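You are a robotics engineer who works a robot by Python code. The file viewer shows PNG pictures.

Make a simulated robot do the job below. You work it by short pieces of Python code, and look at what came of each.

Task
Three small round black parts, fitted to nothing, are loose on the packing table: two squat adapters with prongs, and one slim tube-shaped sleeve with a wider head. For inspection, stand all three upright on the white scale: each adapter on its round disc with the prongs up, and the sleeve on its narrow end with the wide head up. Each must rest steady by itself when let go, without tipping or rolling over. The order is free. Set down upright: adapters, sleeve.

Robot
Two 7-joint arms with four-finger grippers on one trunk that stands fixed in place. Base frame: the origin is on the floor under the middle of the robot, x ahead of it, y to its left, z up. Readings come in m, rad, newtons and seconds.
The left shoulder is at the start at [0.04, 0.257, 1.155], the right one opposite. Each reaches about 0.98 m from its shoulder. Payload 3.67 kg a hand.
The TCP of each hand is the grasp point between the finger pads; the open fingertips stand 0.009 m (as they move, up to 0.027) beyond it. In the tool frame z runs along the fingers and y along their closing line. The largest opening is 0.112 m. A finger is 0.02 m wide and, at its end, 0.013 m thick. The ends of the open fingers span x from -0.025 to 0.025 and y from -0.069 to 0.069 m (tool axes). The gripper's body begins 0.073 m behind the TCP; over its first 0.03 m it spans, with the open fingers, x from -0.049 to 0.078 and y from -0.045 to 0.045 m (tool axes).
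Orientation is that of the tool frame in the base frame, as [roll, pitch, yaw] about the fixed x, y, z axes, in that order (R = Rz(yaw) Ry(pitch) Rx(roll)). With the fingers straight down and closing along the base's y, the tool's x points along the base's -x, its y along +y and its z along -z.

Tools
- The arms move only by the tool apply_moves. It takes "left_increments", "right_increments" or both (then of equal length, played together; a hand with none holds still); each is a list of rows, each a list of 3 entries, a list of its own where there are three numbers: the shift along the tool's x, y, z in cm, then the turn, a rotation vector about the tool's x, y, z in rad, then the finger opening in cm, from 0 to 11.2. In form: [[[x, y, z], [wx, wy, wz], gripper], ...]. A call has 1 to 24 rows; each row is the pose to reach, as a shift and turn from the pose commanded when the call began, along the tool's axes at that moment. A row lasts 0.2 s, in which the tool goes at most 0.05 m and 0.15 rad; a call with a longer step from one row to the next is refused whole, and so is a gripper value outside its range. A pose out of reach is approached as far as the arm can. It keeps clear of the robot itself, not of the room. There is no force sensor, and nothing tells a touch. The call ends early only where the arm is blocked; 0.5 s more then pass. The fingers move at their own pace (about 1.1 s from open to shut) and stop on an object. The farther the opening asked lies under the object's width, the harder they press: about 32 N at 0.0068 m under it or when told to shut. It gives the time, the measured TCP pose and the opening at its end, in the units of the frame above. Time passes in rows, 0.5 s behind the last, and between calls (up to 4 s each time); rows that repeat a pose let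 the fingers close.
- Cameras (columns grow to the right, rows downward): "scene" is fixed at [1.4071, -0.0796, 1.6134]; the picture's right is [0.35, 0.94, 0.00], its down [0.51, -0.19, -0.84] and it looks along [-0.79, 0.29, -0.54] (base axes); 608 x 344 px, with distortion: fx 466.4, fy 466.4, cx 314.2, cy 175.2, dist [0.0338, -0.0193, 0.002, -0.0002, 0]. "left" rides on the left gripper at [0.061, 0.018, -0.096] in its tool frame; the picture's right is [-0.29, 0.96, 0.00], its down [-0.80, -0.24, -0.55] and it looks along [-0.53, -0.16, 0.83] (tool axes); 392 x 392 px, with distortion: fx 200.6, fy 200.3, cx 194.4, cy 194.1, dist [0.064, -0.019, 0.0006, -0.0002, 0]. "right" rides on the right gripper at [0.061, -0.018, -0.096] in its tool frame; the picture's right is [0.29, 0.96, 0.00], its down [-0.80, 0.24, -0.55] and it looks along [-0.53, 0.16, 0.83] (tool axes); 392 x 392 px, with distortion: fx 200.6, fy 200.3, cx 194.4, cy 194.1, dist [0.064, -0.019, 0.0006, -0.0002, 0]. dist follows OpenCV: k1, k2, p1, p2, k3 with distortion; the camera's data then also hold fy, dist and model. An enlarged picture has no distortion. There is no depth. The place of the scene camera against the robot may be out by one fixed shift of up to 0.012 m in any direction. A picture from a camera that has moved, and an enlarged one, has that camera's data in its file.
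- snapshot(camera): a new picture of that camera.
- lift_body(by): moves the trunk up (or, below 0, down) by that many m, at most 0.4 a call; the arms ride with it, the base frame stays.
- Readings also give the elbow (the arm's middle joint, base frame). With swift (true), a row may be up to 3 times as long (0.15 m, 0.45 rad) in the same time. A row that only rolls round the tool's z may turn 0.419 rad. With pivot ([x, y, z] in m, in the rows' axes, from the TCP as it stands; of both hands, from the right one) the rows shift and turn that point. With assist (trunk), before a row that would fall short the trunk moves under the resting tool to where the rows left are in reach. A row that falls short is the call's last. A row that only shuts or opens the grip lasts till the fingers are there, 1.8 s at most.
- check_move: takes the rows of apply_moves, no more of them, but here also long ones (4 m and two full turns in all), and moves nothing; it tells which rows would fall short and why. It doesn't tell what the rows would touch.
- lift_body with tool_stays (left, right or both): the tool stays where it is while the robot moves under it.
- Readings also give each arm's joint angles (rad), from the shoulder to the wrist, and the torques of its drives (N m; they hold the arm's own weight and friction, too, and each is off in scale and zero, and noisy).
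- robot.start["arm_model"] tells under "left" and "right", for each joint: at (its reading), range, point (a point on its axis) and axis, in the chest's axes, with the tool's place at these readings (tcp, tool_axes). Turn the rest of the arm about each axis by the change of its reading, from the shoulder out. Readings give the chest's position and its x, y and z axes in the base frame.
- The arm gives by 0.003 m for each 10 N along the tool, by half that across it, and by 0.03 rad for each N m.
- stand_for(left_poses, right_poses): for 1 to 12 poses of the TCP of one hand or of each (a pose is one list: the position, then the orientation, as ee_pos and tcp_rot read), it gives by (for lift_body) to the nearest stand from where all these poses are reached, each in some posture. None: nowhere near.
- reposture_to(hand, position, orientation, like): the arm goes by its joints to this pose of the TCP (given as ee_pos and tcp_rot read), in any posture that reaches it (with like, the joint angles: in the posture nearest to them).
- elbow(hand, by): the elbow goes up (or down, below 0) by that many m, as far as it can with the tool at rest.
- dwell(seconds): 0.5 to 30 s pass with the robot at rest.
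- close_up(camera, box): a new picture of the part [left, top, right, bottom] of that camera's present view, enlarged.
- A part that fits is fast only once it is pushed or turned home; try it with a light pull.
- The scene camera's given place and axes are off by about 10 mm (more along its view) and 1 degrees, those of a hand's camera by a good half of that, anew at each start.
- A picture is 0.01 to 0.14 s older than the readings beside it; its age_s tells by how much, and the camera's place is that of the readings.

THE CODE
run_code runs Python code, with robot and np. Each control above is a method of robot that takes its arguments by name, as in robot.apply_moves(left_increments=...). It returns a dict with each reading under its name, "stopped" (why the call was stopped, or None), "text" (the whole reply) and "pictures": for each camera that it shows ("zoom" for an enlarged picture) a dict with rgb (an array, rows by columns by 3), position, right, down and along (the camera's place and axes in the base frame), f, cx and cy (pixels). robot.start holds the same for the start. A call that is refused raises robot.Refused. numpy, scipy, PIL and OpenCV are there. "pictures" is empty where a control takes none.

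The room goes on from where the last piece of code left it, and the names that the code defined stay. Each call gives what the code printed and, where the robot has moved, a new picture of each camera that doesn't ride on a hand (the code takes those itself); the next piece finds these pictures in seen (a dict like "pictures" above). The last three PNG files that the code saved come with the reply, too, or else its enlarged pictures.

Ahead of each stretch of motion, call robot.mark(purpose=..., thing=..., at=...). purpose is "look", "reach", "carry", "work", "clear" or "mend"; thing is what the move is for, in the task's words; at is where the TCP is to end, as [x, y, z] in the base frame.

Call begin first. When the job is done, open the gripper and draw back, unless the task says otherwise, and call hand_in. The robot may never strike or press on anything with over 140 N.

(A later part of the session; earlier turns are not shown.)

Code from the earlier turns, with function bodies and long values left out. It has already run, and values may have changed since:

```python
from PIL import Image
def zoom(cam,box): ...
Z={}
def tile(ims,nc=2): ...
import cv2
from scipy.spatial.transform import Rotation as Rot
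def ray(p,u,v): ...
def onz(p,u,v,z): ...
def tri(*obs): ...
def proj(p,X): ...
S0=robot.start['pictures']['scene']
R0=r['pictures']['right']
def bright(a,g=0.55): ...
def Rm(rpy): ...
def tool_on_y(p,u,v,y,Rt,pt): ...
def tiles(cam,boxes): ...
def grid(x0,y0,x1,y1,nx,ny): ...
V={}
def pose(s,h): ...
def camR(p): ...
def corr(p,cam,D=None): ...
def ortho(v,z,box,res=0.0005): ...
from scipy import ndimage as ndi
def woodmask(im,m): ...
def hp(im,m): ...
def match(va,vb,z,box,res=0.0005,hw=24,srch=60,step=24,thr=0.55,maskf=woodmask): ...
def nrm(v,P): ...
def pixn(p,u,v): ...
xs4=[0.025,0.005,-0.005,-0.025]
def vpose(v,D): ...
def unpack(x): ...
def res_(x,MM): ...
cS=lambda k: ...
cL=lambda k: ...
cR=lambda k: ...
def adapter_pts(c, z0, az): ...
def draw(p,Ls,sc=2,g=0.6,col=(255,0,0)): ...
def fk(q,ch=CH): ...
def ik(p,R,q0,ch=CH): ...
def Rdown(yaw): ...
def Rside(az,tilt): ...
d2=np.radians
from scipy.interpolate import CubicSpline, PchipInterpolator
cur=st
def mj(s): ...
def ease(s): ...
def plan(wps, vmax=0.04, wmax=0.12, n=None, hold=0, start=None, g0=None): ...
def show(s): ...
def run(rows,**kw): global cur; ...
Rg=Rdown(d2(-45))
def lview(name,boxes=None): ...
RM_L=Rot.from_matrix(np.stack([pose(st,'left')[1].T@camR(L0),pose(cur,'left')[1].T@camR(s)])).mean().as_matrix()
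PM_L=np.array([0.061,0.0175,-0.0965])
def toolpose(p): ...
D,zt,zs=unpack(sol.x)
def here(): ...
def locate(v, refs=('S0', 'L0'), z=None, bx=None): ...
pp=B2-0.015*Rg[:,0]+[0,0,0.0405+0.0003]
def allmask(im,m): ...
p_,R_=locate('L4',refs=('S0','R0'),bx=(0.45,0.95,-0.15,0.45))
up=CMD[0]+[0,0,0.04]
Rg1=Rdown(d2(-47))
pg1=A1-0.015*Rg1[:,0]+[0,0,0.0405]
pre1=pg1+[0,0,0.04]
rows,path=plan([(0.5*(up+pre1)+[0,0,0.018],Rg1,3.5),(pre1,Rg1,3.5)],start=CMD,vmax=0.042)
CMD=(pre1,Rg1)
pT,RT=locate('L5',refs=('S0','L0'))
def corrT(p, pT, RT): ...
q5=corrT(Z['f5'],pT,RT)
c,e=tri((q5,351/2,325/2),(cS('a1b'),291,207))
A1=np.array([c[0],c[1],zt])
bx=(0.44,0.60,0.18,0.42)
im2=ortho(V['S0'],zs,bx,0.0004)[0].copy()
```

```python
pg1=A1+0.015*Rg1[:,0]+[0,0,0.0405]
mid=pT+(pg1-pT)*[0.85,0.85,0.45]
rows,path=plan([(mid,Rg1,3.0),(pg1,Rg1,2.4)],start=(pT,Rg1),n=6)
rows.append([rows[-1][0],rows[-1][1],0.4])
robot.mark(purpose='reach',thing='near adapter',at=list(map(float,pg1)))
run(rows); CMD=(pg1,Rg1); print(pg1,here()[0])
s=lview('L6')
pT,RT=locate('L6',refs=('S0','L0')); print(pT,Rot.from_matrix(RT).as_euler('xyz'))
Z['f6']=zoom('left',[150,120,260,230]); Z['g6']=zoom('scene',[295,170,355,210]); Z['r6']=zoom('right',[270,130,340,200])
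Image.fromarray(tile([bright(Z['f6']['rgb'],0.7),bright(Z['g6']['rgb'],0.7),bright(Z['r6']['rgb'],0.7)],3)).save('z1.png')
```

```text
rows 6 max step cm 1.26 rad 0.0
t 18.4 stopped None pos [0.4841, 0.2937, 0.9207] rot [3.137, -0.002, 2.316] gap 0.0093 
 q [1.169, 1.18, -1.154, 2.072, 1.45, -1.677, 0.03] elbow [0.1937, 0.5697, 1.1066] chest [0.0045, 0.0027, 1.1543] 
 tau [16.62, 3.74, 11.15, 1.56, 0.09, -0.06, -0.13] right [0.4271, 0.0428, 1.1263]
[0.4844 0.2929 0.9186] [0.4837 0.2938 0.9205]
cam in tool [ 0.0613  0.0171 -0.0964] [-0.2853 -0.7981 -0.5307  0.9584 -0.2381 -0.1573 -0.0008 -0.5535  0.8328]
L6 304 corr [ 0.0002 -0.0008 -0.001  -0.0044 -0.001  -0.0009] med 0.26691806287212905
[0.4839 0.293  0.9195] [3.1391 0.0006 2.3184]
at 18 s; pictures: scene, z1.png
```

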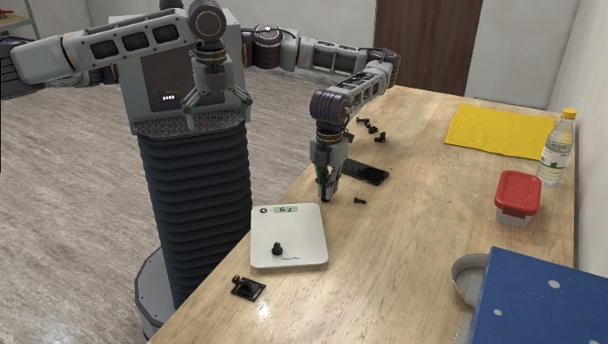

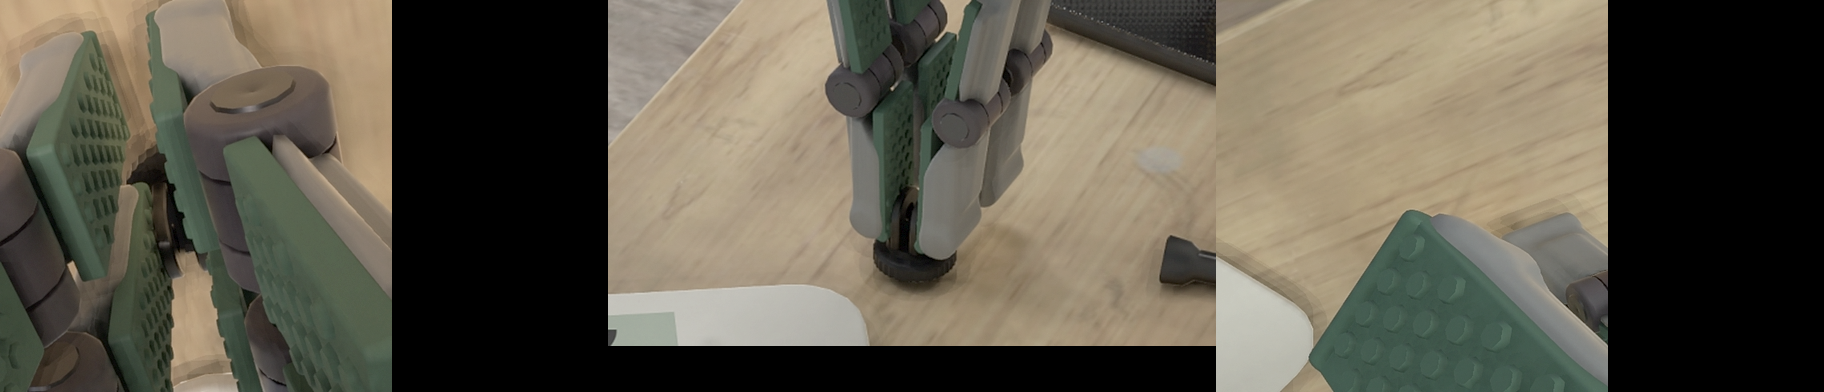

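```python
B1=np.array([0.585,0.112,zs]); Rp1=Rdown(d2(0))
pp1=B1+0.015*Rp1[:,0]; pp1[2]=pg1[2]+0.0185
dxy=(pp1-pg1)*[1,1,0]
wps=[(pg1+dxy*0.05+[0,0,0.035],Rdown(d2(-44)),0.4),(pg1+dxy*0.5+[0,0,0.06],Rdown(d2(-23)),0.4),(pp1-dxy*0.04+[0,0,0.025],Rdown(d2(-2)),0.4),(pp1+[0,0,0.006],Rp1,0.4),(pp1,Rp1,0.4)]
rows,path=plan(wps,start=CMD,vmax=0.036)
print(np.array([p for p,_ in path])[-5:])
print(robot.check_move(left_increments=rows)['text'])
robot.mark(purpose='carry',thing='near adapter',at=list(map(float,pp1)))
run(rows); CMD=(pp1,Rp1); print(pp1,here()[0])
s=lview('L7')
pT,RT=locate('L7',refs=('S0','R0'),bx=(0.35,0.95,-0.15,0.45)); print(pT,Rot.from_matrix(RT).as_euler('xyz'))
Z['g7']=zoom('scene',[240,195,345,275]); Z['r7']=zoom('right',[170,140,290,260])
Image.fromarray(tile([bright(Z['g7']['rgb'],0.8),Z['r7']['rgb']])).save('z1.png')
```

```text
rows 14 max step cm 2.95 rad 0.116
[[0.5593 0.1346 0.9692]
 [0.5656 0.1212 0.9634]
 [0.5692 0.1136 0.9517]
 [0.57   0.112  0.9407]
 [0.57   0.112  0.9371]]
every row is in reach
t 21.5 stopped None pos [0.5692, 0.1131, 0.9379] rot [-3.139, 0.004, 3.137] gap 0.0093 
 q [1.316, 0.614, -1.232, 1.71, 1.379, -1.775, 1.037] elbow [0.3379, 0.4337, 1.0837] chest [0.0063, 0.0011, 1.1496] 
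 tau [21.62, 0.45, 10.87, 2.27, 0.09, 0.09, -0.12] right [0.427, 0.0425, 1.1263]
[0.57   0.112  0.9371] [0.5697 0.1123 0.9384]
cam in tool [ 0.0608  0.0167 -0.0968] [-0.2857 -0.7957 -0.5341  0.9583 -0.2375 -0.1588 -0.0005 -0.5572  0.8304]
L7 8 corr [ 0.0004 -0.0017 -0.0011 -0.0008  0.0001 -0.0002] med 0.4458276288142604
[0.5701 0.1106 0.9373] [-3.1367  0.0067  3.1397]
at 22 s; pictures: scene, z1.png
```

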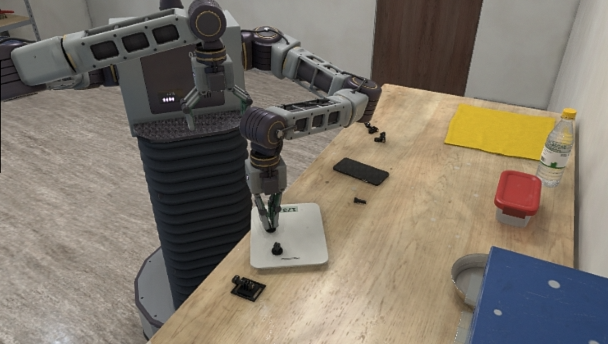

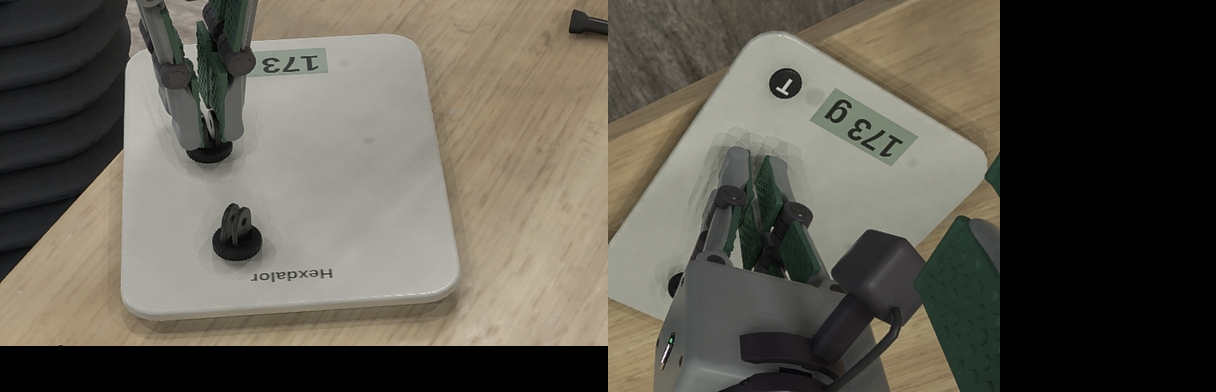

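```python
H,e1=tri((cL('sl'),688-608,570-392),(cS('sb'),214,556-392)); T_,e2=tri((cL('sl'),928-608,635-392),(cS('sb'),397,591-392)); print(H,T_,e1,e2,np.linalg.norm(H-T_))
azs=np.arctan2(*(T_-H)[1::-1]); print(np.degrees(azs))
print('cluster',[onz(corr(S0,'scene'),u,v,zt+0.01) for u,v in [(359,121),(372,130),(381,138)]])
up=CMD[0]+[0,0,0.04]
robot.mark(purpose='clear',thing='near adapter',at=list(map(float,up)))
rows=[[[0,0,0],[0,0,0],2.6]]+[[[0,0,-z],[0,0,0],2.6] for z in (0.5,1.7,3.1,4.0)]
run(rows); CMD=(up,Rp1.copy())
Rs=Rdown(azs); pgs=H+0.015*Rs[:,0]; pgs[2]=zt+0.028; pres=pgs+[0,0,0.028]
rows,path=plan([(up+(pres-up)*[0.55,0.55,0]+[0,0,0.0],Rdown(azs*0.55),3.4),(pres,Rs,3.4)],start=CMD,vmax=0.042)
print(robot.check_move(left_increments=rows)['text'])
robot.mark(purpose='reach',thing='sleeve',at=list(map(float,pgs)))
run(rows); CMD=(pres,Rs); print(pres,here()[0])
s=lview('L8')
pT,RT=locate('L8',refs=('S0','L0')); print(pT,Rot.from_matrix(RT).as_euler('xyz'))
Z['f8']=zoom('left',[160,150,240,230]); Z['g8']=zoom('scene',[240,170,385,275]); Z['f8b']=zoom('left',[135,100,265,230])
Image.fromarray(tile([bright(Z['f8']['rgb']),bright(Z['f8b']['rgb'],0.7)])).resize((1568,784),Image.LANCZOS).save('z1.png')
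Image.fromarray(Z['g8']['rgb']).save('z2.png')
```

```text
[0.5222 0.3528 0.8834] [0.5403 0.3781 0.8826] [0.0001, 0.0001] [0.0, 0.0] 0.031168464602862614
54.402144248883964
cluster [array([0.1121, 0.5515, 0.8881]), array([0.1871, 0.5646, 0.8881]), array([0.2468, 0.5677, 0.8881])]
t 23.2 stopped None pos [0.5678, 0.1128, 0.9775] rot [-3.139, 0.004, 3.137] gap 0.0254 
 q [1.37, 0.614, -1.222, 1.712, 1.429, -1.813, 1.047] elbow [0.3389, 0.4323, 1.1096] chest [0.0048, 0.001, 1.157] 
 tau [23.34, 0.12, 12.29, 1.76, 0.02, -0.04, -0.13] right [0.4272, 0.0425, 1.1258]
rows 14 max step cm 2.62 rad 0.106
every row is in reach
t 27.1 stopped None pos [0.5143, 0.3404, 0.9348] rot [-3.136, -0.001, -2.195] gap 0.0343 
 q [1.208, 1.208, -1.145, 1.953, 1.48, -1.689, 1.658] elbow [0.1896, 0.575, 1.1116] chest [0.005, 0.002, 1.1536] 
 tau [17.34, 4.11, 12.36, 1.04, -0.06, -0.11, -0.05] right [0.4272, 0.0429, 1.1262]
[0.5134 0.3406 0.9341] [0.5113 0.3407 0.9344]
cam in tool [ 0.0625  0.0202 -0.0962] [-0.2897 -0.7964 -0.5309  0.9571 -0.2414 -0.1603 -0.0005 -0.5546  0.8321]
L8 373 corr [ 0.0029 -0.0005 -0.0003  0.0017 -0.0028  0.0003] med 0.27519824637091406
[0.5142 0.3402 0.9341] [-3.1342  0.0018 -2.1961]
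at 27 s; pictures: scene, z1.png, z2.png
```

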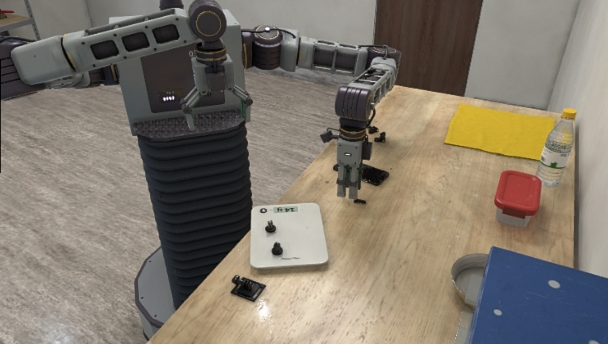

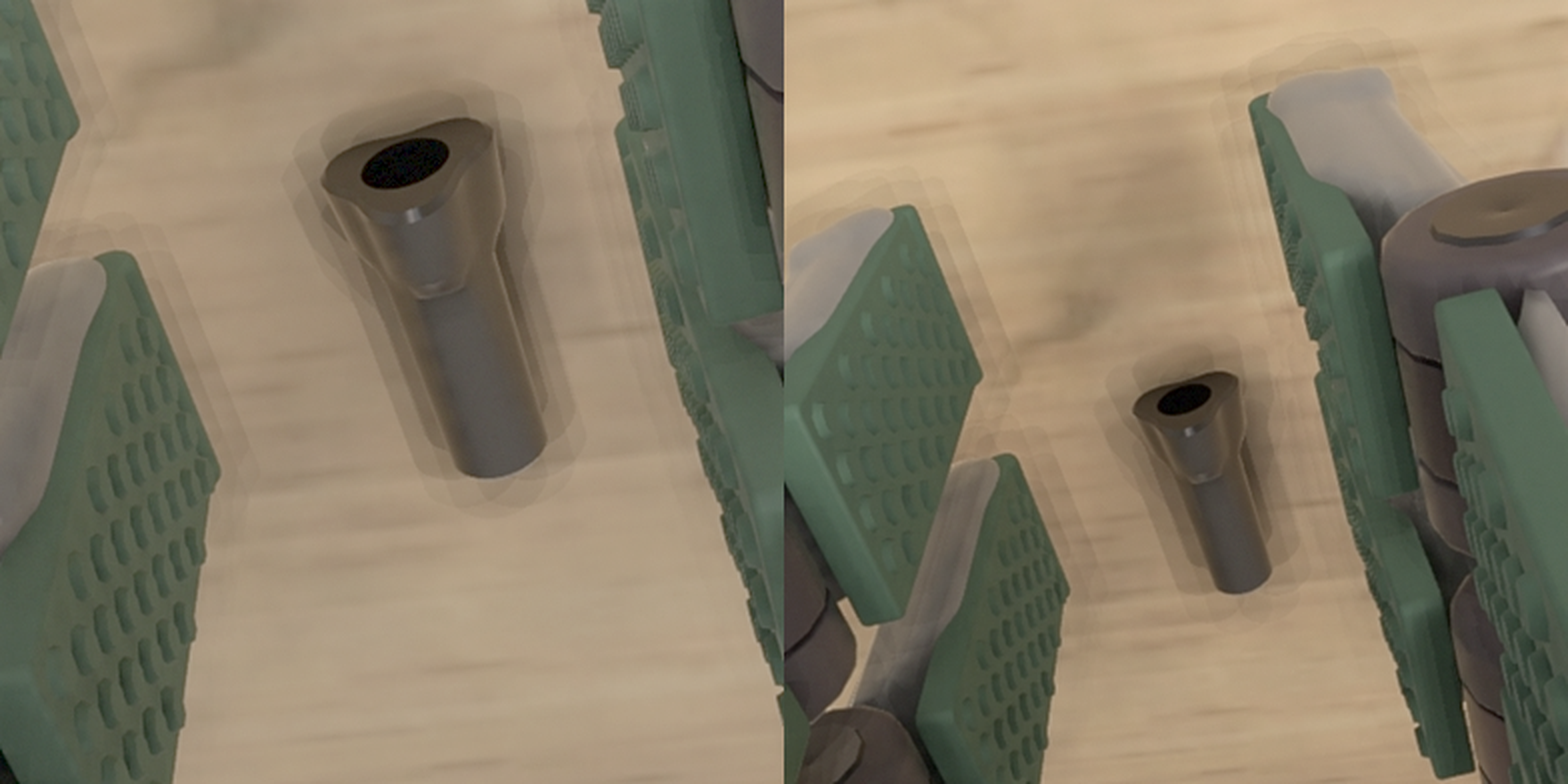

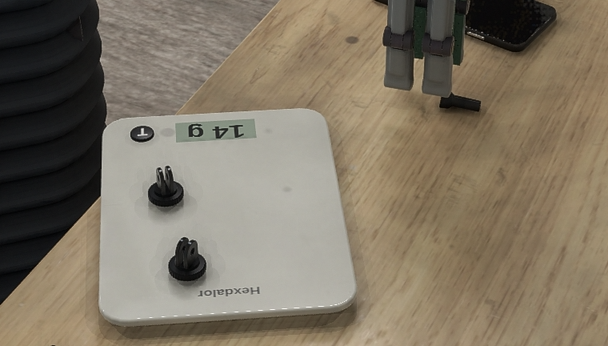

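```python
q8=corrT(Z['f8'],pT,RT); q8b=corrT(Z['f8b'],pT,RT)
H2,e=tri((q8,405/2,164/2),(cS('sb'),214,556-392)); print(H2,e,'tool',RT.T@(H2-pT),RT.T@(T_-pT))
dS=(T_-H)/np.linalg.norm(T_-H)
for u,v in [(322,183),(335,158),(400,135),(465,120),(490,125),(493,135),(470,165),(450,195),(415,212),(385,213),(350,198),(405,164)]:
    o,d=ray(q8,u/2,v/2); P=o+d*((H2-o)@dS)/(d@dS); print(round((P-H2)@Rs[:,1]*1000,1),round((P[2]-zt)*1000,1),end=' | ')
print()
for (u,v),x in zip([(911-784,206),(982-784,379),(1011-784,455),(1071-784,591)],xs4):
    P=tool_on_y(q8b,u/2,v/2,-0.0172,RT,pT); o,d=ray(q8b,u/2,v/2); o=RT.T@(o-pT); d=RT.T@d; print(P,o+d*(x-o[0])/d[0])
Z['g8b']=zoom('scene',[328,178,376,210])
Ls=[]
for sy in (1,-1):
    for xa,xb in ((0.005,0.025),(-0.025,-0.005)):
        Ls.append(np.array([pT+RT@[x,sy*0.0172,z] for x,z in [(xa,0.01),(xa,0.027),(xb,0.027),(xb,0.01)]]))
Image.fromarray(draw(cS('g8b'),Ls,2,0.7)).save('z1.png')
Image.fromarray(draw(q8b,Ls+[np.array([H,T_])],3,0.7)).save('z2.png')
```

```text
[0.5227 0.3526 0.8838] [0.0, 0.0] tool [-0.015   0.0008  0.0503] [-0.0459  0.0014  0.0516]
-7.1 5.2 | -6.0 1.5 | -0.2 0.5 | 5.4 1.0 | 7.4 3.1 | 7.5 4.9 | 5.3 8.9 | 3.5 12.9 | 0.6 14.1 | -1.9 13.0 | -4.7 9.0 | 0.0 5.8 | 
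[ 0.0256 -0.0172  0.0254] [ 0.025  -0.0178  0.0277]
[ 0.0056 -0.0172  0.0257] [ 0.005  -0.0176  0.0272]
[-0.0038 -0.0172  0.0249] [-0.005  -0.0179  0.0274]
[-0.0248 -0.0172  0.0269] [-0.025  -0.0173  0.0272]
at 27 s; pictures: z1.png, z2.png
```

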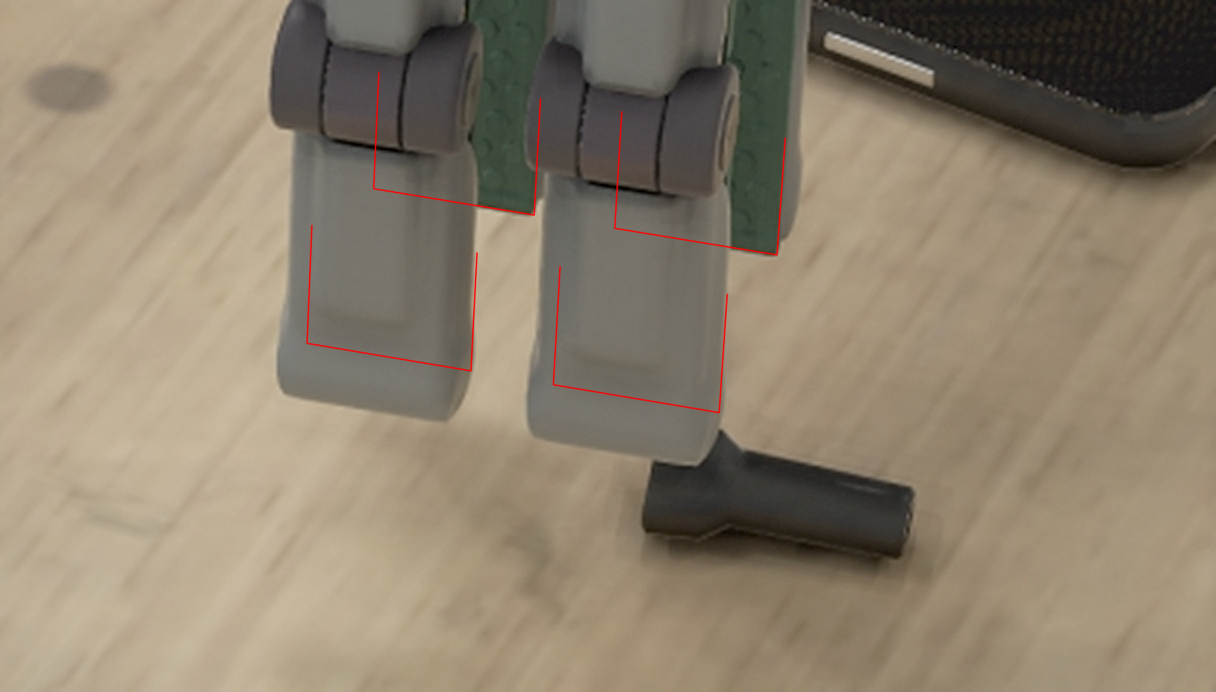

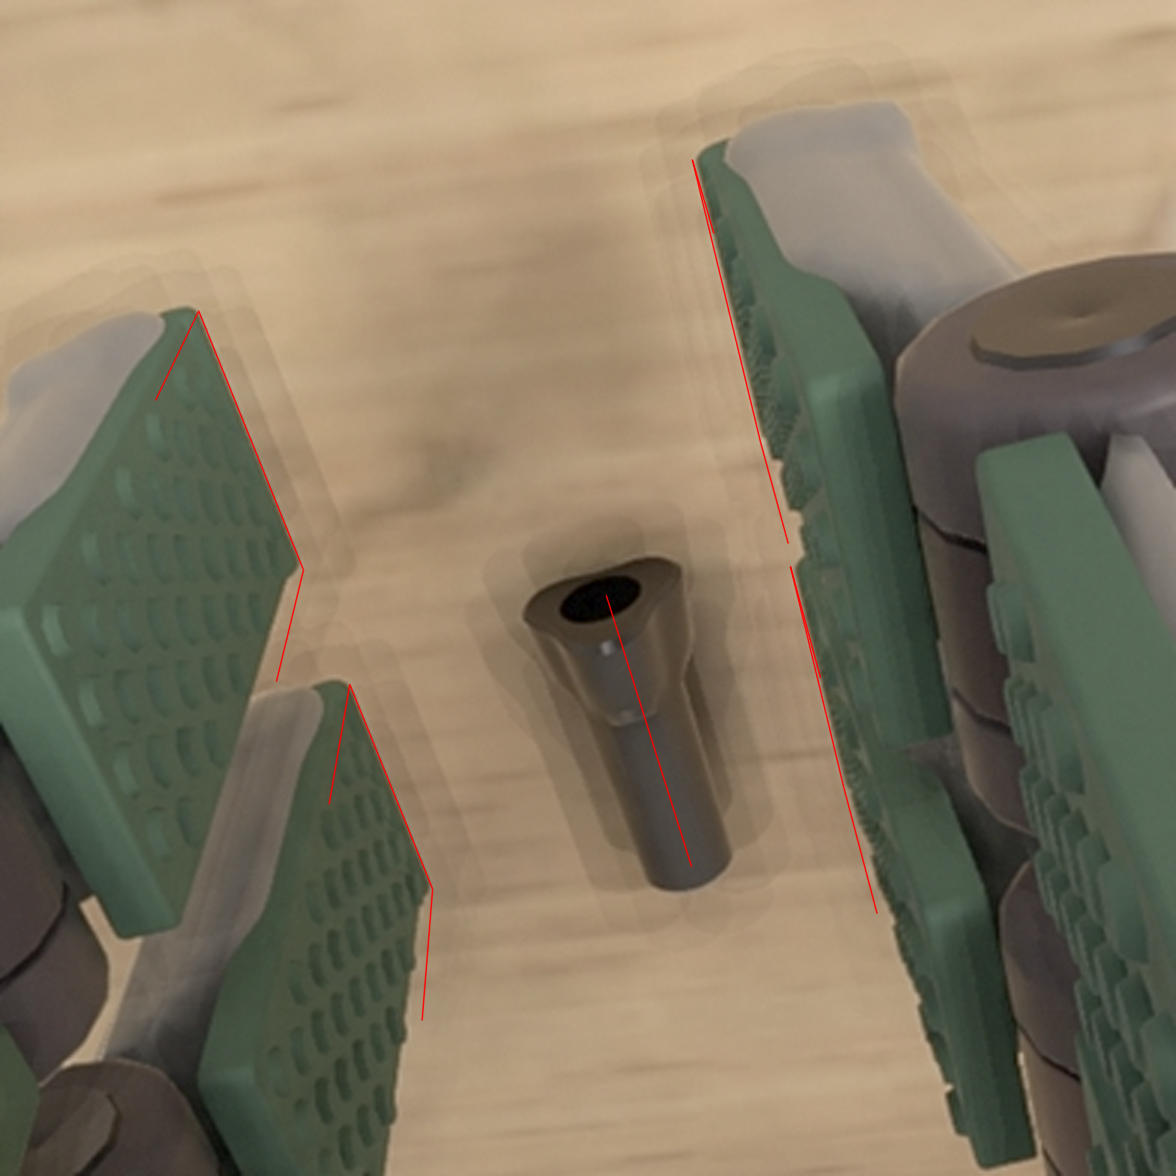

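```python
dz=pT[2]-(zt+0.0279)
sh=np.array([0.0,0.0008,dz]); w=np.array([0,0,-0.012])
rows=[[list(map(float,sh*100*s_)),list(map(float,w*s_)),float(3.4-1.0*s_)] for s_ in ease(np.arange(1,6)/5)]
rows.append([rows[-1][0],rows[-1][1],0.9])
CMD=(CMD[0]+CMD[1]@sh,CMD[1]@Rot.from_rotvec(w).as_matrix())
robot.mark(purpose='reach',thing='sleeve',at=list(map(float,CMD[0])))
run(rows); print(CMD[0],here()[0])
s=lview('L9')
pT,RT=locate('L9',refs=('S0','L0')); print(pT,Rot.from_matrix(RT).as_euler('xyz'))
Z['f9']=zoom('left',[165,160,245,240]); Z['g9']=zoom('scene',[328,180,376,212])
Image.fromarray(bright(Z['f9']['rgb'])).resize((784,784),Image.LANCZOS).save('z1.png')
Image.fromarray(draw(cS('g9'),[np.array([H,T_])],2,0.6)).save('z2.png')
```

```text
t 29.2 stopped None pos [0.5139, 0.341, 0.907] rot [3.141, -0.001, -2.18] gap 0.0145 
 q [1.166, 1.208, -1.162, 1.951, 1.449, -1.644, 1.67] elbow [0.185, 0.5764, 1.105] chest [0.005, 0.0019, 1.1536] 
 tau [17.56, 4.46, 12.18, 0.96, 0.0, -0.04, -0.16] right [0.4272, 0.0429, 1.1262]
[0.5128 0.341  0.9059] [0.5122 0.3402 0.9066]
cam in tool [ 0.0623  0.0186 -0.0962] [-0.2888 -0.7983 -0.5284  0.9574 -0.24   -0.1608  0.0015 -0.5524  0.8336]
L9 212 corr [ 0.0009 -0.0002 -0.0001  0.0011 -0.0031 -0.0003] med 0.3172501785668469
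[0.5131 0.3399 0.9064] [-3.1385 -0.0017 -2.1807]
at 29 s; pictures: scene, z1.png, z2.png
```

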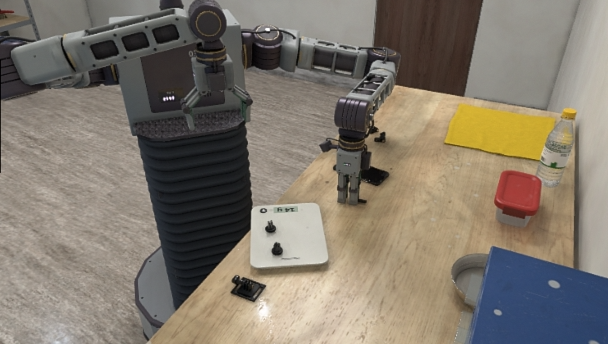

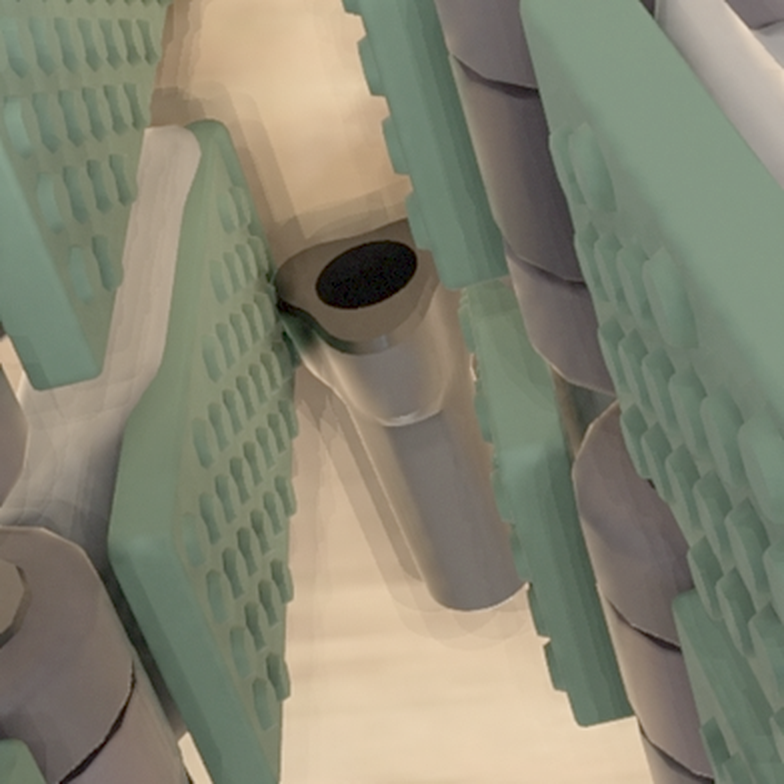

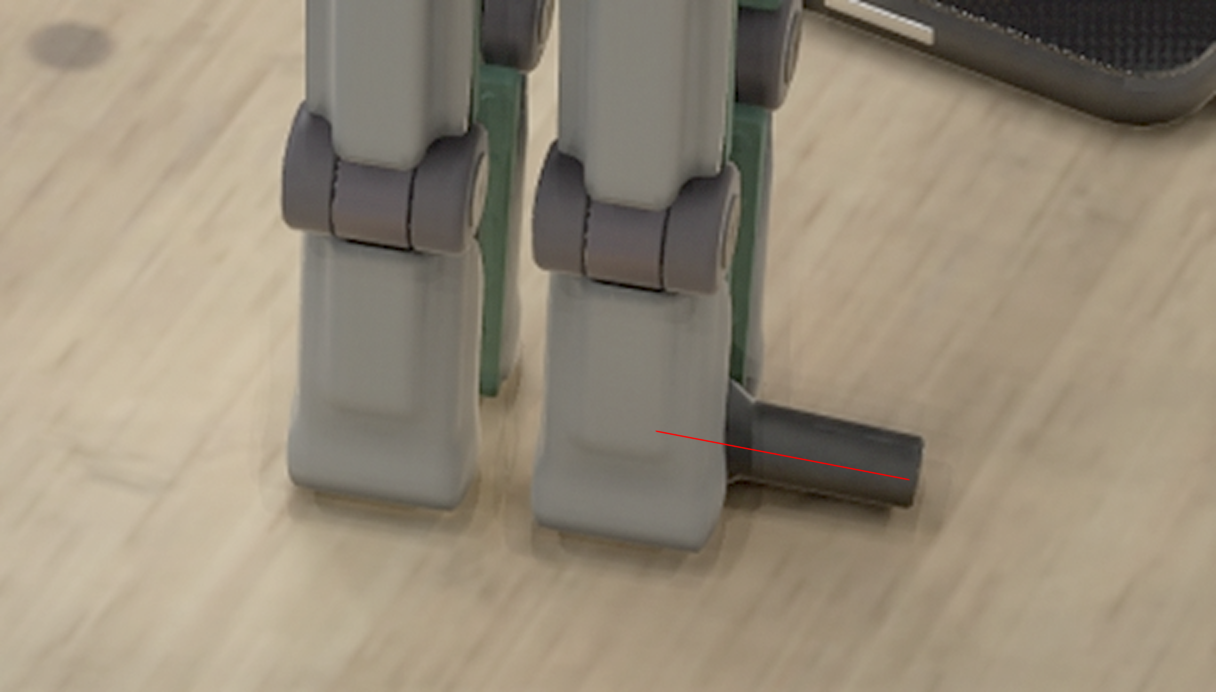

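```python
q9=corrT(Z['f9'],pT,RT)
def sleeve_pts(Hh,d,L=0.0315,r=0.004):
    a=np.cross(d,[0.3,0.5,0.8]); a/=np.linalg.norm(a); b=np.cross(d,a); th=np.linspace(0,2*np.pi,40)
    c=np.outer(np.cos(th),a)+np.outer(np.sin(th),b)
    return [Hh+c*0.0037,Hh+d*0.012+c*r,Hh+d*0.022+c*r,Hh+d*L+c*r,np.array([Hh,Hh+d*L])]
Tn,e=tri((q9,476/2,582/2),(cS('g9'),917/2,471/2)); print(Tn,e,RT.T@(Tn-pT))
o,d=ray(q9,367/2,274/2); ts=np.linspace(0.1,0.2,2001); Ps=o+np.outer(ts,d); Hn=Ps[np.argmin(np.abs(Ps[:,2]-H2[2]))]; print(Hn,RT.T@(Hn-pT),np.linalg.norm(Hn-Tn))
dn=(Tn-Hn)/np.linalg.norm(Tn-Hn); print(RT.T@dn)
Image.fromarray(tile([draw(q9,sleeve_pts(Hn,dn,np.linalg.norm(Hn-Tn)),2),draw(cS('g9'),sleeve_pts(Hn,dn,np.linalg.norm(Hn-Tn)),3)[400:1038,900:1600]])).save('z1.png')
tipT=RT.T@(Tn-pT); dT=RT.T@dn
def upright(az,dT):
    R=Rside(az,0.0); v=R@dT; ax=np.cross(v,[0,0,-1.]); return Rot.from_rotvec(ax/np.linalg.norm(ax)*np.arcsin(np.linalg.norm(ax))).as_matrix()@R
B3=np.array([0.603,0.190,zt+0.0185]); Rp=upright(d2(-92),dT); pps=B3-Rp@tipT; print(pps,Rp@dT,Rp)
def trap(n,ra=4,rd=5):
    v=np.minimum(np.minimum((np.arange(n)+0.6)/ra,(n-np.arange(n)-0.4)/rd),1); return np.cumsum(v)/v.sum()
p0,R0c=CMD; hov=pps+[0,0,0.05]; W=Rot.from_matrix(R0c.T@Rp).as_rotvec(); print(np.linalg.norm(W))
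n=22; sr=np.r_[0,0,trap(n-2,4,5)]; sx=np.r_[0,0,ease(np.arange(1,n-1)/(n-2))]
zz=PchipInterpolator([0,1,2,4,7,13,22],[p0[2],p0[2]+0.003,p0[2]+0.012,p0[2]+0.042,p0[2]+0.08,hov[2]+0.02,hov[2]])(np.arange(1,n+1))
rows=[]; q=np.array(cur['left_joint angles'])
for k in range(n):
    p=p0+(hov-p0)*sx[k]; p[2]=zz[k]; R=R0c@Rot.from_rotvec(W*sr[k]).as_matrix()
    rows.append([list(map(float,R0c.T@(p-p0)*100)),list(map(float,W*sr[k])),0.9])
    q,e=ik(p,R,q)
    if k%3==0 or k==n-1: print(k,p,'tipz',round((p+R@tipT)[2],3),q.round(2),fk(q)[2][3],round(e,4))
print(np.diff(sr).max()*np.linalg.norm(W)); print(robot.check_move(left_increments=rows)['text'])
```

```text
[0.5402 0.3794 0.8835] [0.0002, 0.0002] [-0.0479  0.0005  0.0229]
[0.5232 0.3542 0.8838] [-0.0175 -0.      0.0226] 0.03039270863708744
[-0.9998  0.0176  0.0098]
[0.6035 0.2124 0.9447] [ 0.  0. -1.] [[-0.018  -0.9992 -0.0348]
 [-0.0092  0.035  -0.9993]
 [ 0.9998 -0.0176 -0.0098]]
1.6373205380194245
0 [0.5128 0.341  0.9089] tipz 0.886 [ 1.16  1.2  -1.17  1.94  1.44 -1.64  1.66] [0.1872 0.5734 1.1054] 0.0
3 [0.515  0.3379 0.9479] tipz 0.923 [ 1.21  1.2  -1.12  1.91  1.54 -1.7   1.66] [0.1906 0.5729 1.113 ] 0.0
6 [0.5261 0.3222 0.9859] tipz 0.95 [ 1.22  1.17 -1.05  1.79  1.78 -1.69  1.66] [0.197  0.5699 1.114 ] 0.0
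9 [0.5441 0.2966 1.0058] tipz 0.96 [ 1.17  1.13 -0.99  1.65  2.01 -1.62  1.68] [0.2073 0.563  1.1037] 0.0
12 [0.5652 0.2667 1.0147] tipz 0.963 [ 1.09  1.08 -0.95  1.54  2.23 -1.53  1.68] [0.2175 0.5532 1.0845] 0.0
15 [0.5848 0.2389 1.0138] tipz 0.961 [ 0.98  1.02 -0.9   1.46  2.44 -1.42  1.65] [0.2225 0.5421 1.0567] 0.0
18 [0.5985 0.2194 1.0085] tipz 0.958 [ 0.86  0.96 -0.84  1.42  2.63 -1.33  1.6 ] [0.2215 0.5304 1.0263] 0.0
21 [0.6035 0.2124 0.9947] tipz 0.947 [ 0.8   0.92 -0.83  1.39  2.69 -1.31  1.56] [0.2206 0.5228 1.0102] 0.0
0.10428793235792529
every row is in reach
at 29 s; pictures: scene, z1.png
```

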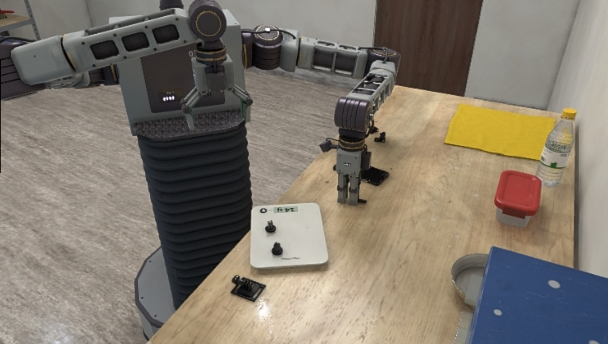

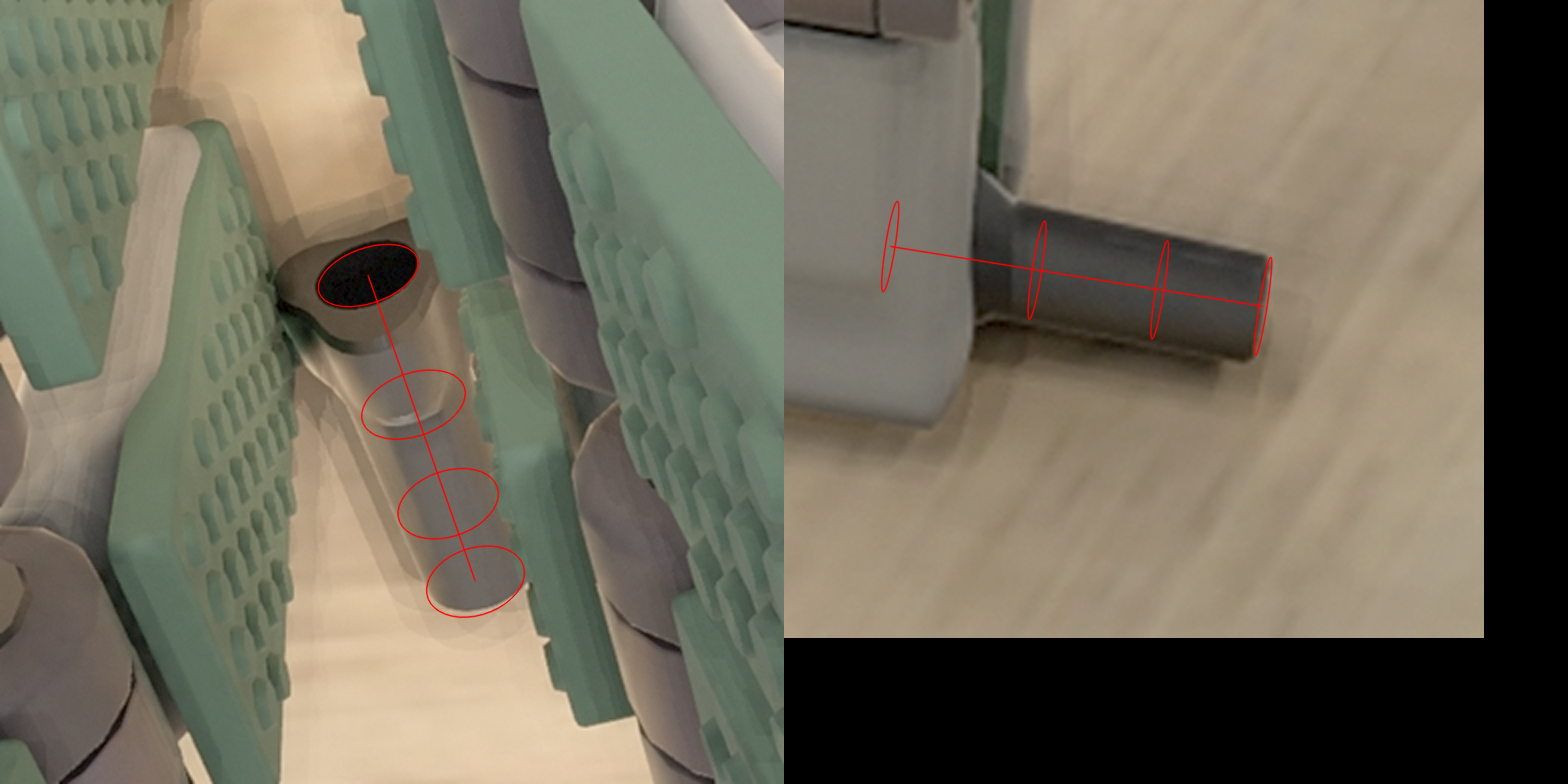

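```python
dT=np.array([-0.9994,0.015,0.032]); dT/=np.linalg.norm(dT)
Rp=upright(d2(-92),dT); pps=B3-Rp@tipT
hov=pps+[0,0,0.04]; W=Rot.from_matrix(R0c.T@Rp).as_rotvec()
n=21; sr=np.r_[0,0,trap(n-2,4,5)]; sx=np.r_[0,0,ease(np.arange(1,n-1)/(n-2))]
zz=PchipInterpolator([0,1,2,4,7,13,21],[p0[2],p0[2]+0.003,p0[2]+0.012,p0[2]+0.042,p0[2]+0.078,hov[2]+0.02,hov[2]])(np.arange(1,n+1))
rows=[]
for k in range(n):
    p=p0+(hov-p0)*sx[k]; p[2]=zz[k]
    rows.append([list(map(float,R0c.T@(p-p0)*100)),list(map(float,W*sr[k])),0.9])
print(robot.check_move(left_increments=rows)['text'])
robot.mark(purpose='carry',thing='sleeve',at=list(map(float,pps)))
run(rows); CMD=(hov,Rp); print(hov,Rot.from_matrix(Rp).as_euler('xyz'),here()[0])
s=lview('L10')
Z['f10']=zoom('left',[165,160,245,240])
uv=proj(corr(S0,'scene'),hov+Rp@tipT)[0]; Z['g10']=zoom('scene',[int(uv[0]-28),int(uv[1]-24),int(uv[0]+28),int(uv[1]+8)])
uv=proj(corr(R0,'right'),hov+Rp@tipT)[0]; Z['r10']=zoom('right',[int(uv[0]-25),int(uv[1]-25),int(uv[0]+25),int(uv[1]+25)])
Image.fromarray(tile([bright(Z['f10']['rgb']),bright(Z['r10']['rgb'])])).resize((1568,784),Image.LANCZOS).save('z1.png')
Image.fromarray(draw(cS('g10'),[],2,0.6)).save('z2.png')
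```

```text
every row is in reach
t 33.9 stopped None pos [0.6034, 0.2124, 0.9855] rot [-2.569, -1.532, -2.185] gap 0.0145 
 q [0.726, 0.89, -0.707, 1.415, 2.585, -1.325, 1.607] elbow [0.2156, 0.5142, 0.9926] chest [0.0055, 0.0018, 1.1532] 
 tau [21.32, 9.3, 11.07, 5.66, 1.66, 0.11, -0.07] right [0.4273, 0.0428, 1.1263]
[0.6035 0.2113 0.9852] [-2.7033 -1.5354 -2.044 ] [0.6009 0.2093 0.9854]
cam in tool [ 0.0611  0.0201 -0.0932] [-0.2884 -0.7964 -0.5316  0.9575 -0.2395 -0.1608  0.0008 -0.5554  0.8316]
at 34 s; pictures: scene, z1.png, z2.png
```

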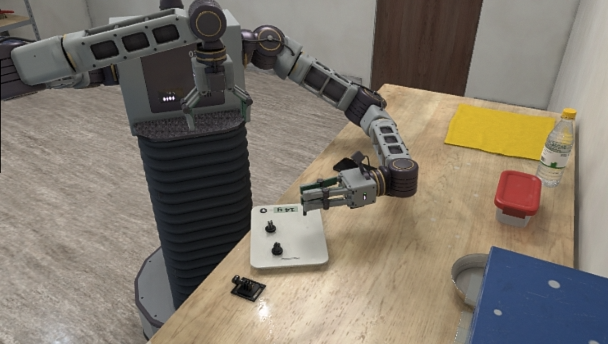

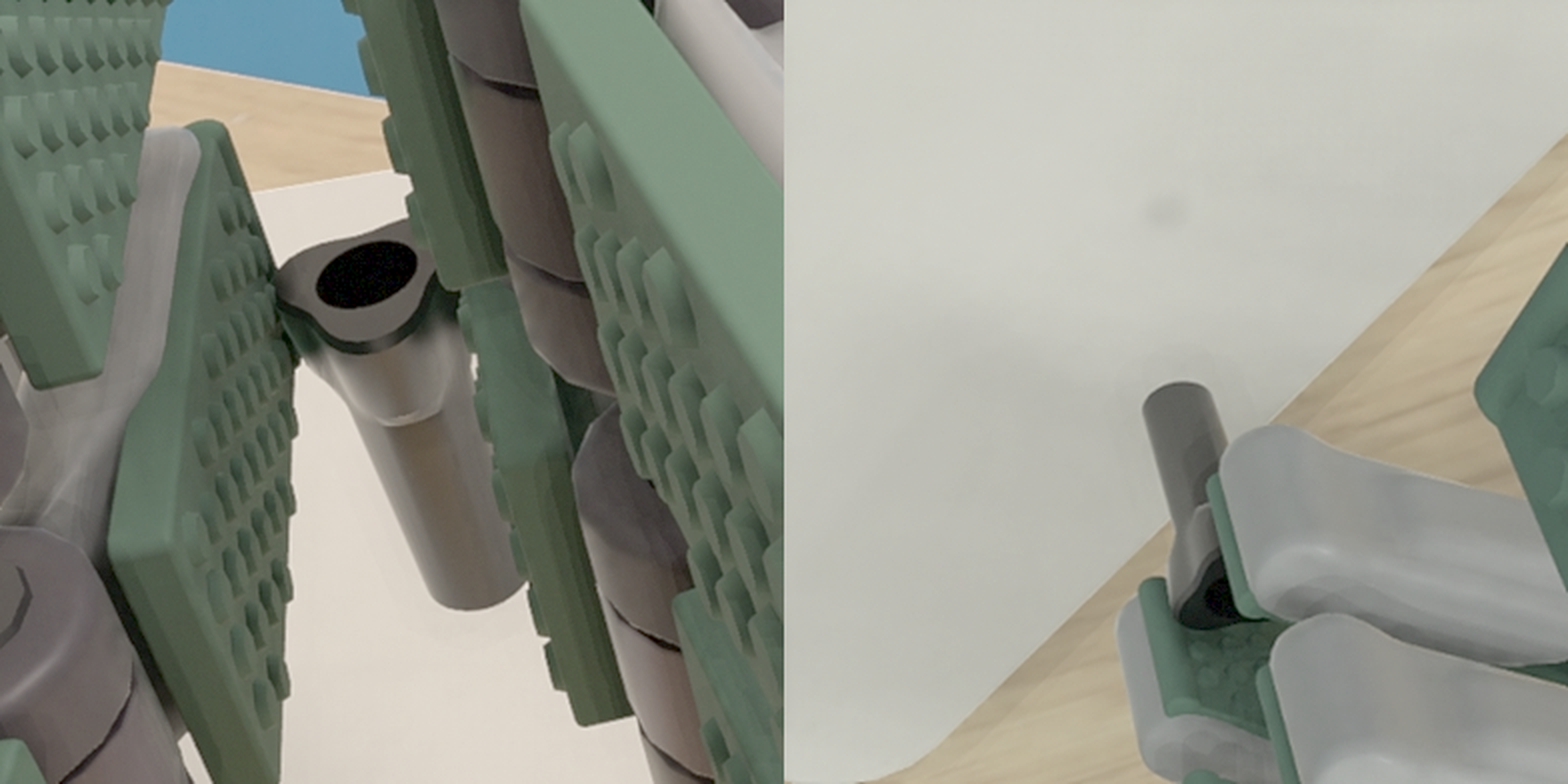

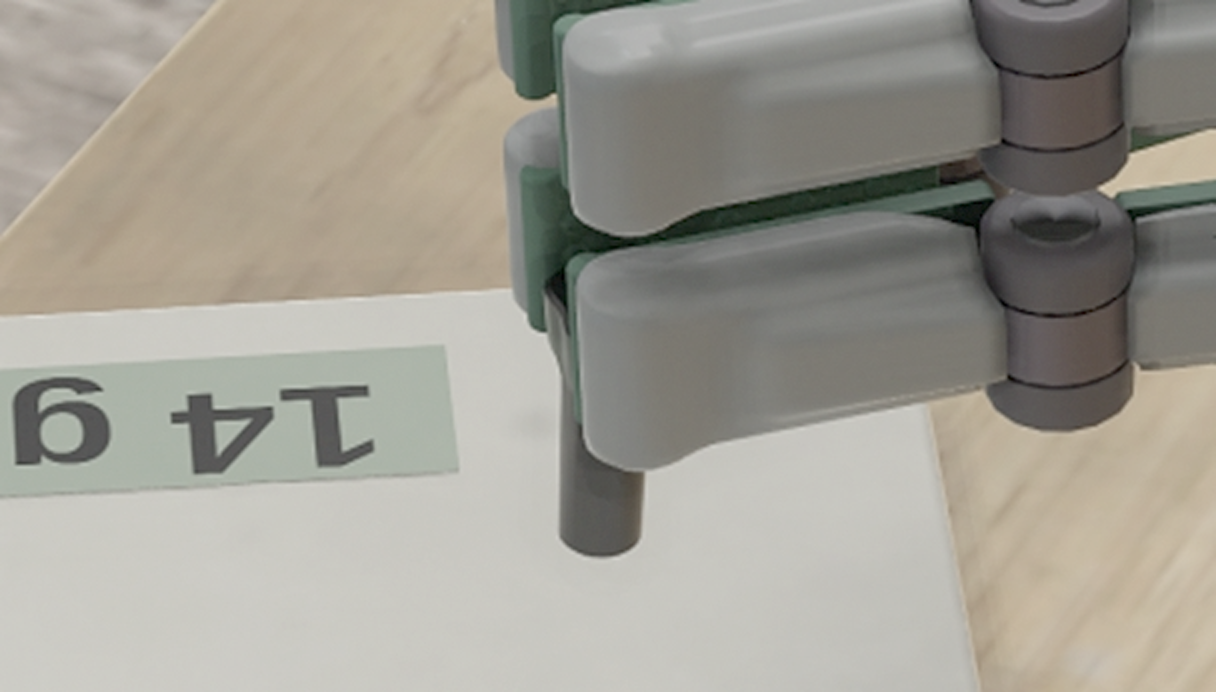

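```python
def edge(p,a,b,sc=2,n=25,w=4):
    g=p['rgb'].astype(float).mean(2); a=(np.array(a)+0.5)/sc-0.5; b=(np.array(b)+0.5)/sc-0.5
    t=(b-a)/np.linalg.norm(b-a); nn=np.array([-t[1],t[0]]); ss=np.linspace(-w,w,81); pts=[]
    g=ndi.gaussian_filter(g,0.6)
    for s_ in np.linspace(0,1,n):
        c=a+(b-a)*s_; P=c+np.outer(ss,nn); v=ndi.map_coordinates(g,[P[:,1],P[:,0]],order=3); d=np.abs(np.gradient(v)); k=d.argmax()
        lo,hi=max(k-10,0),min(k+11,81); pts.append(c+nn*(ss[lo:hi]*d[lo:hi]).sum()/d[lo:hi].sum())
    pts=np.array(pts); vx,vy,x0,y0=cv2.fitLine(pts.astype(np.float32),cv2.DIST_HUBER,0.3,0.01,0.01).ravel()
    dv=np.array([vx,vy]); dv*=np.sign(dv@t); c=np.array([x0,y0])
    n_=np.cross(ray(p,*c)[1],ray(p,*(c+20*dv))[1]); return n_/np.linalg.norm(n_)
qS=cS('g10'); qR=corr(Z['r10'],'right')
eS=[edge(qS,(561,385),(560,525)),edge(qS,(644,478),(641,530))]
eR=[edge(qR,(1169-784,510),(1145-784,415)),edge(qR,(1226-784,436),(1214-784,398))]
e9=[edge(cS('g9'),(770,404),(912,433)),edge(cS('g9'),(765,481),(890,503))]
dn_=np.array([0,0,-1.])
print('scene edges',[np.degrees(np.arcsin(e@dn_)) for e in eS],eS[0])
print('right edges',[np.degrees(np.arcsin(e@dn_)) for e in eR],eR[0])
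Rnow=Rm(cur['left_tcp_rot']); print('meas vs cmd',Rot.from_matrix(Rp.T@Rnow).as_rotvec(),Rot.from_matrix(Rp.T@here()[1]).as_rotvec())
e9w=[Rnow@RT.T@e for e in e9]; print('table view edges',[np.degrees(np.arcsin(e@dn_)) for e in e9w],e9w[0])
qL=corrT(Z['f10'],hov,Rnow); eL=edge(qL,(358,424),(427,582)); print('left edge',np.degrees(np.arcsin(eL@dn_)),eL)
tp,e=tri((qS,600/2,531/2),(qR,(1178-784)/2,405/2)); print('tip',tp,e,'expected',hov+Rp@tipT)
Z['el']=zoom('scene',[300,60,440,215]); Image.fromarray(bright(Z['el']['rgb'],0.8)).resize((1216,692),Image.LANCZOS).save('z1.png')
Image.fromarray(robot.snapshot(camera='right')['pictures']['right']['rgb']).resize((784,784)).save('z2.png')
```

```text
scene edges [np.float64(-0.9769927247352465), np.float64(-3.3398861745849713)] [-0.3246 -0.9457  0.0171]
right edges [np.float64(0.5710188848052886), np.float64(2.2304853723281575)] [-0.5786  0.8156 -0.01  ]
meas vs cmd [-0.0066 -0.0005  0.0062] [-0.0045 -0.0008  0.0062]
table view edges [np.float64(-2.2992702210601728), np.float64(0.5046922664983792)] [ 0.5531 -0.8321  0.0401]
left edge 2.064267666495953 [ 0.9844  0.1723 -0.036 ]
tip [0.6028 0.189  0.9361] [0.0001, 0.0001] expected [0.603  0.19   0.9366]
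at 34 s; pictures: z1.png, z2.png
```

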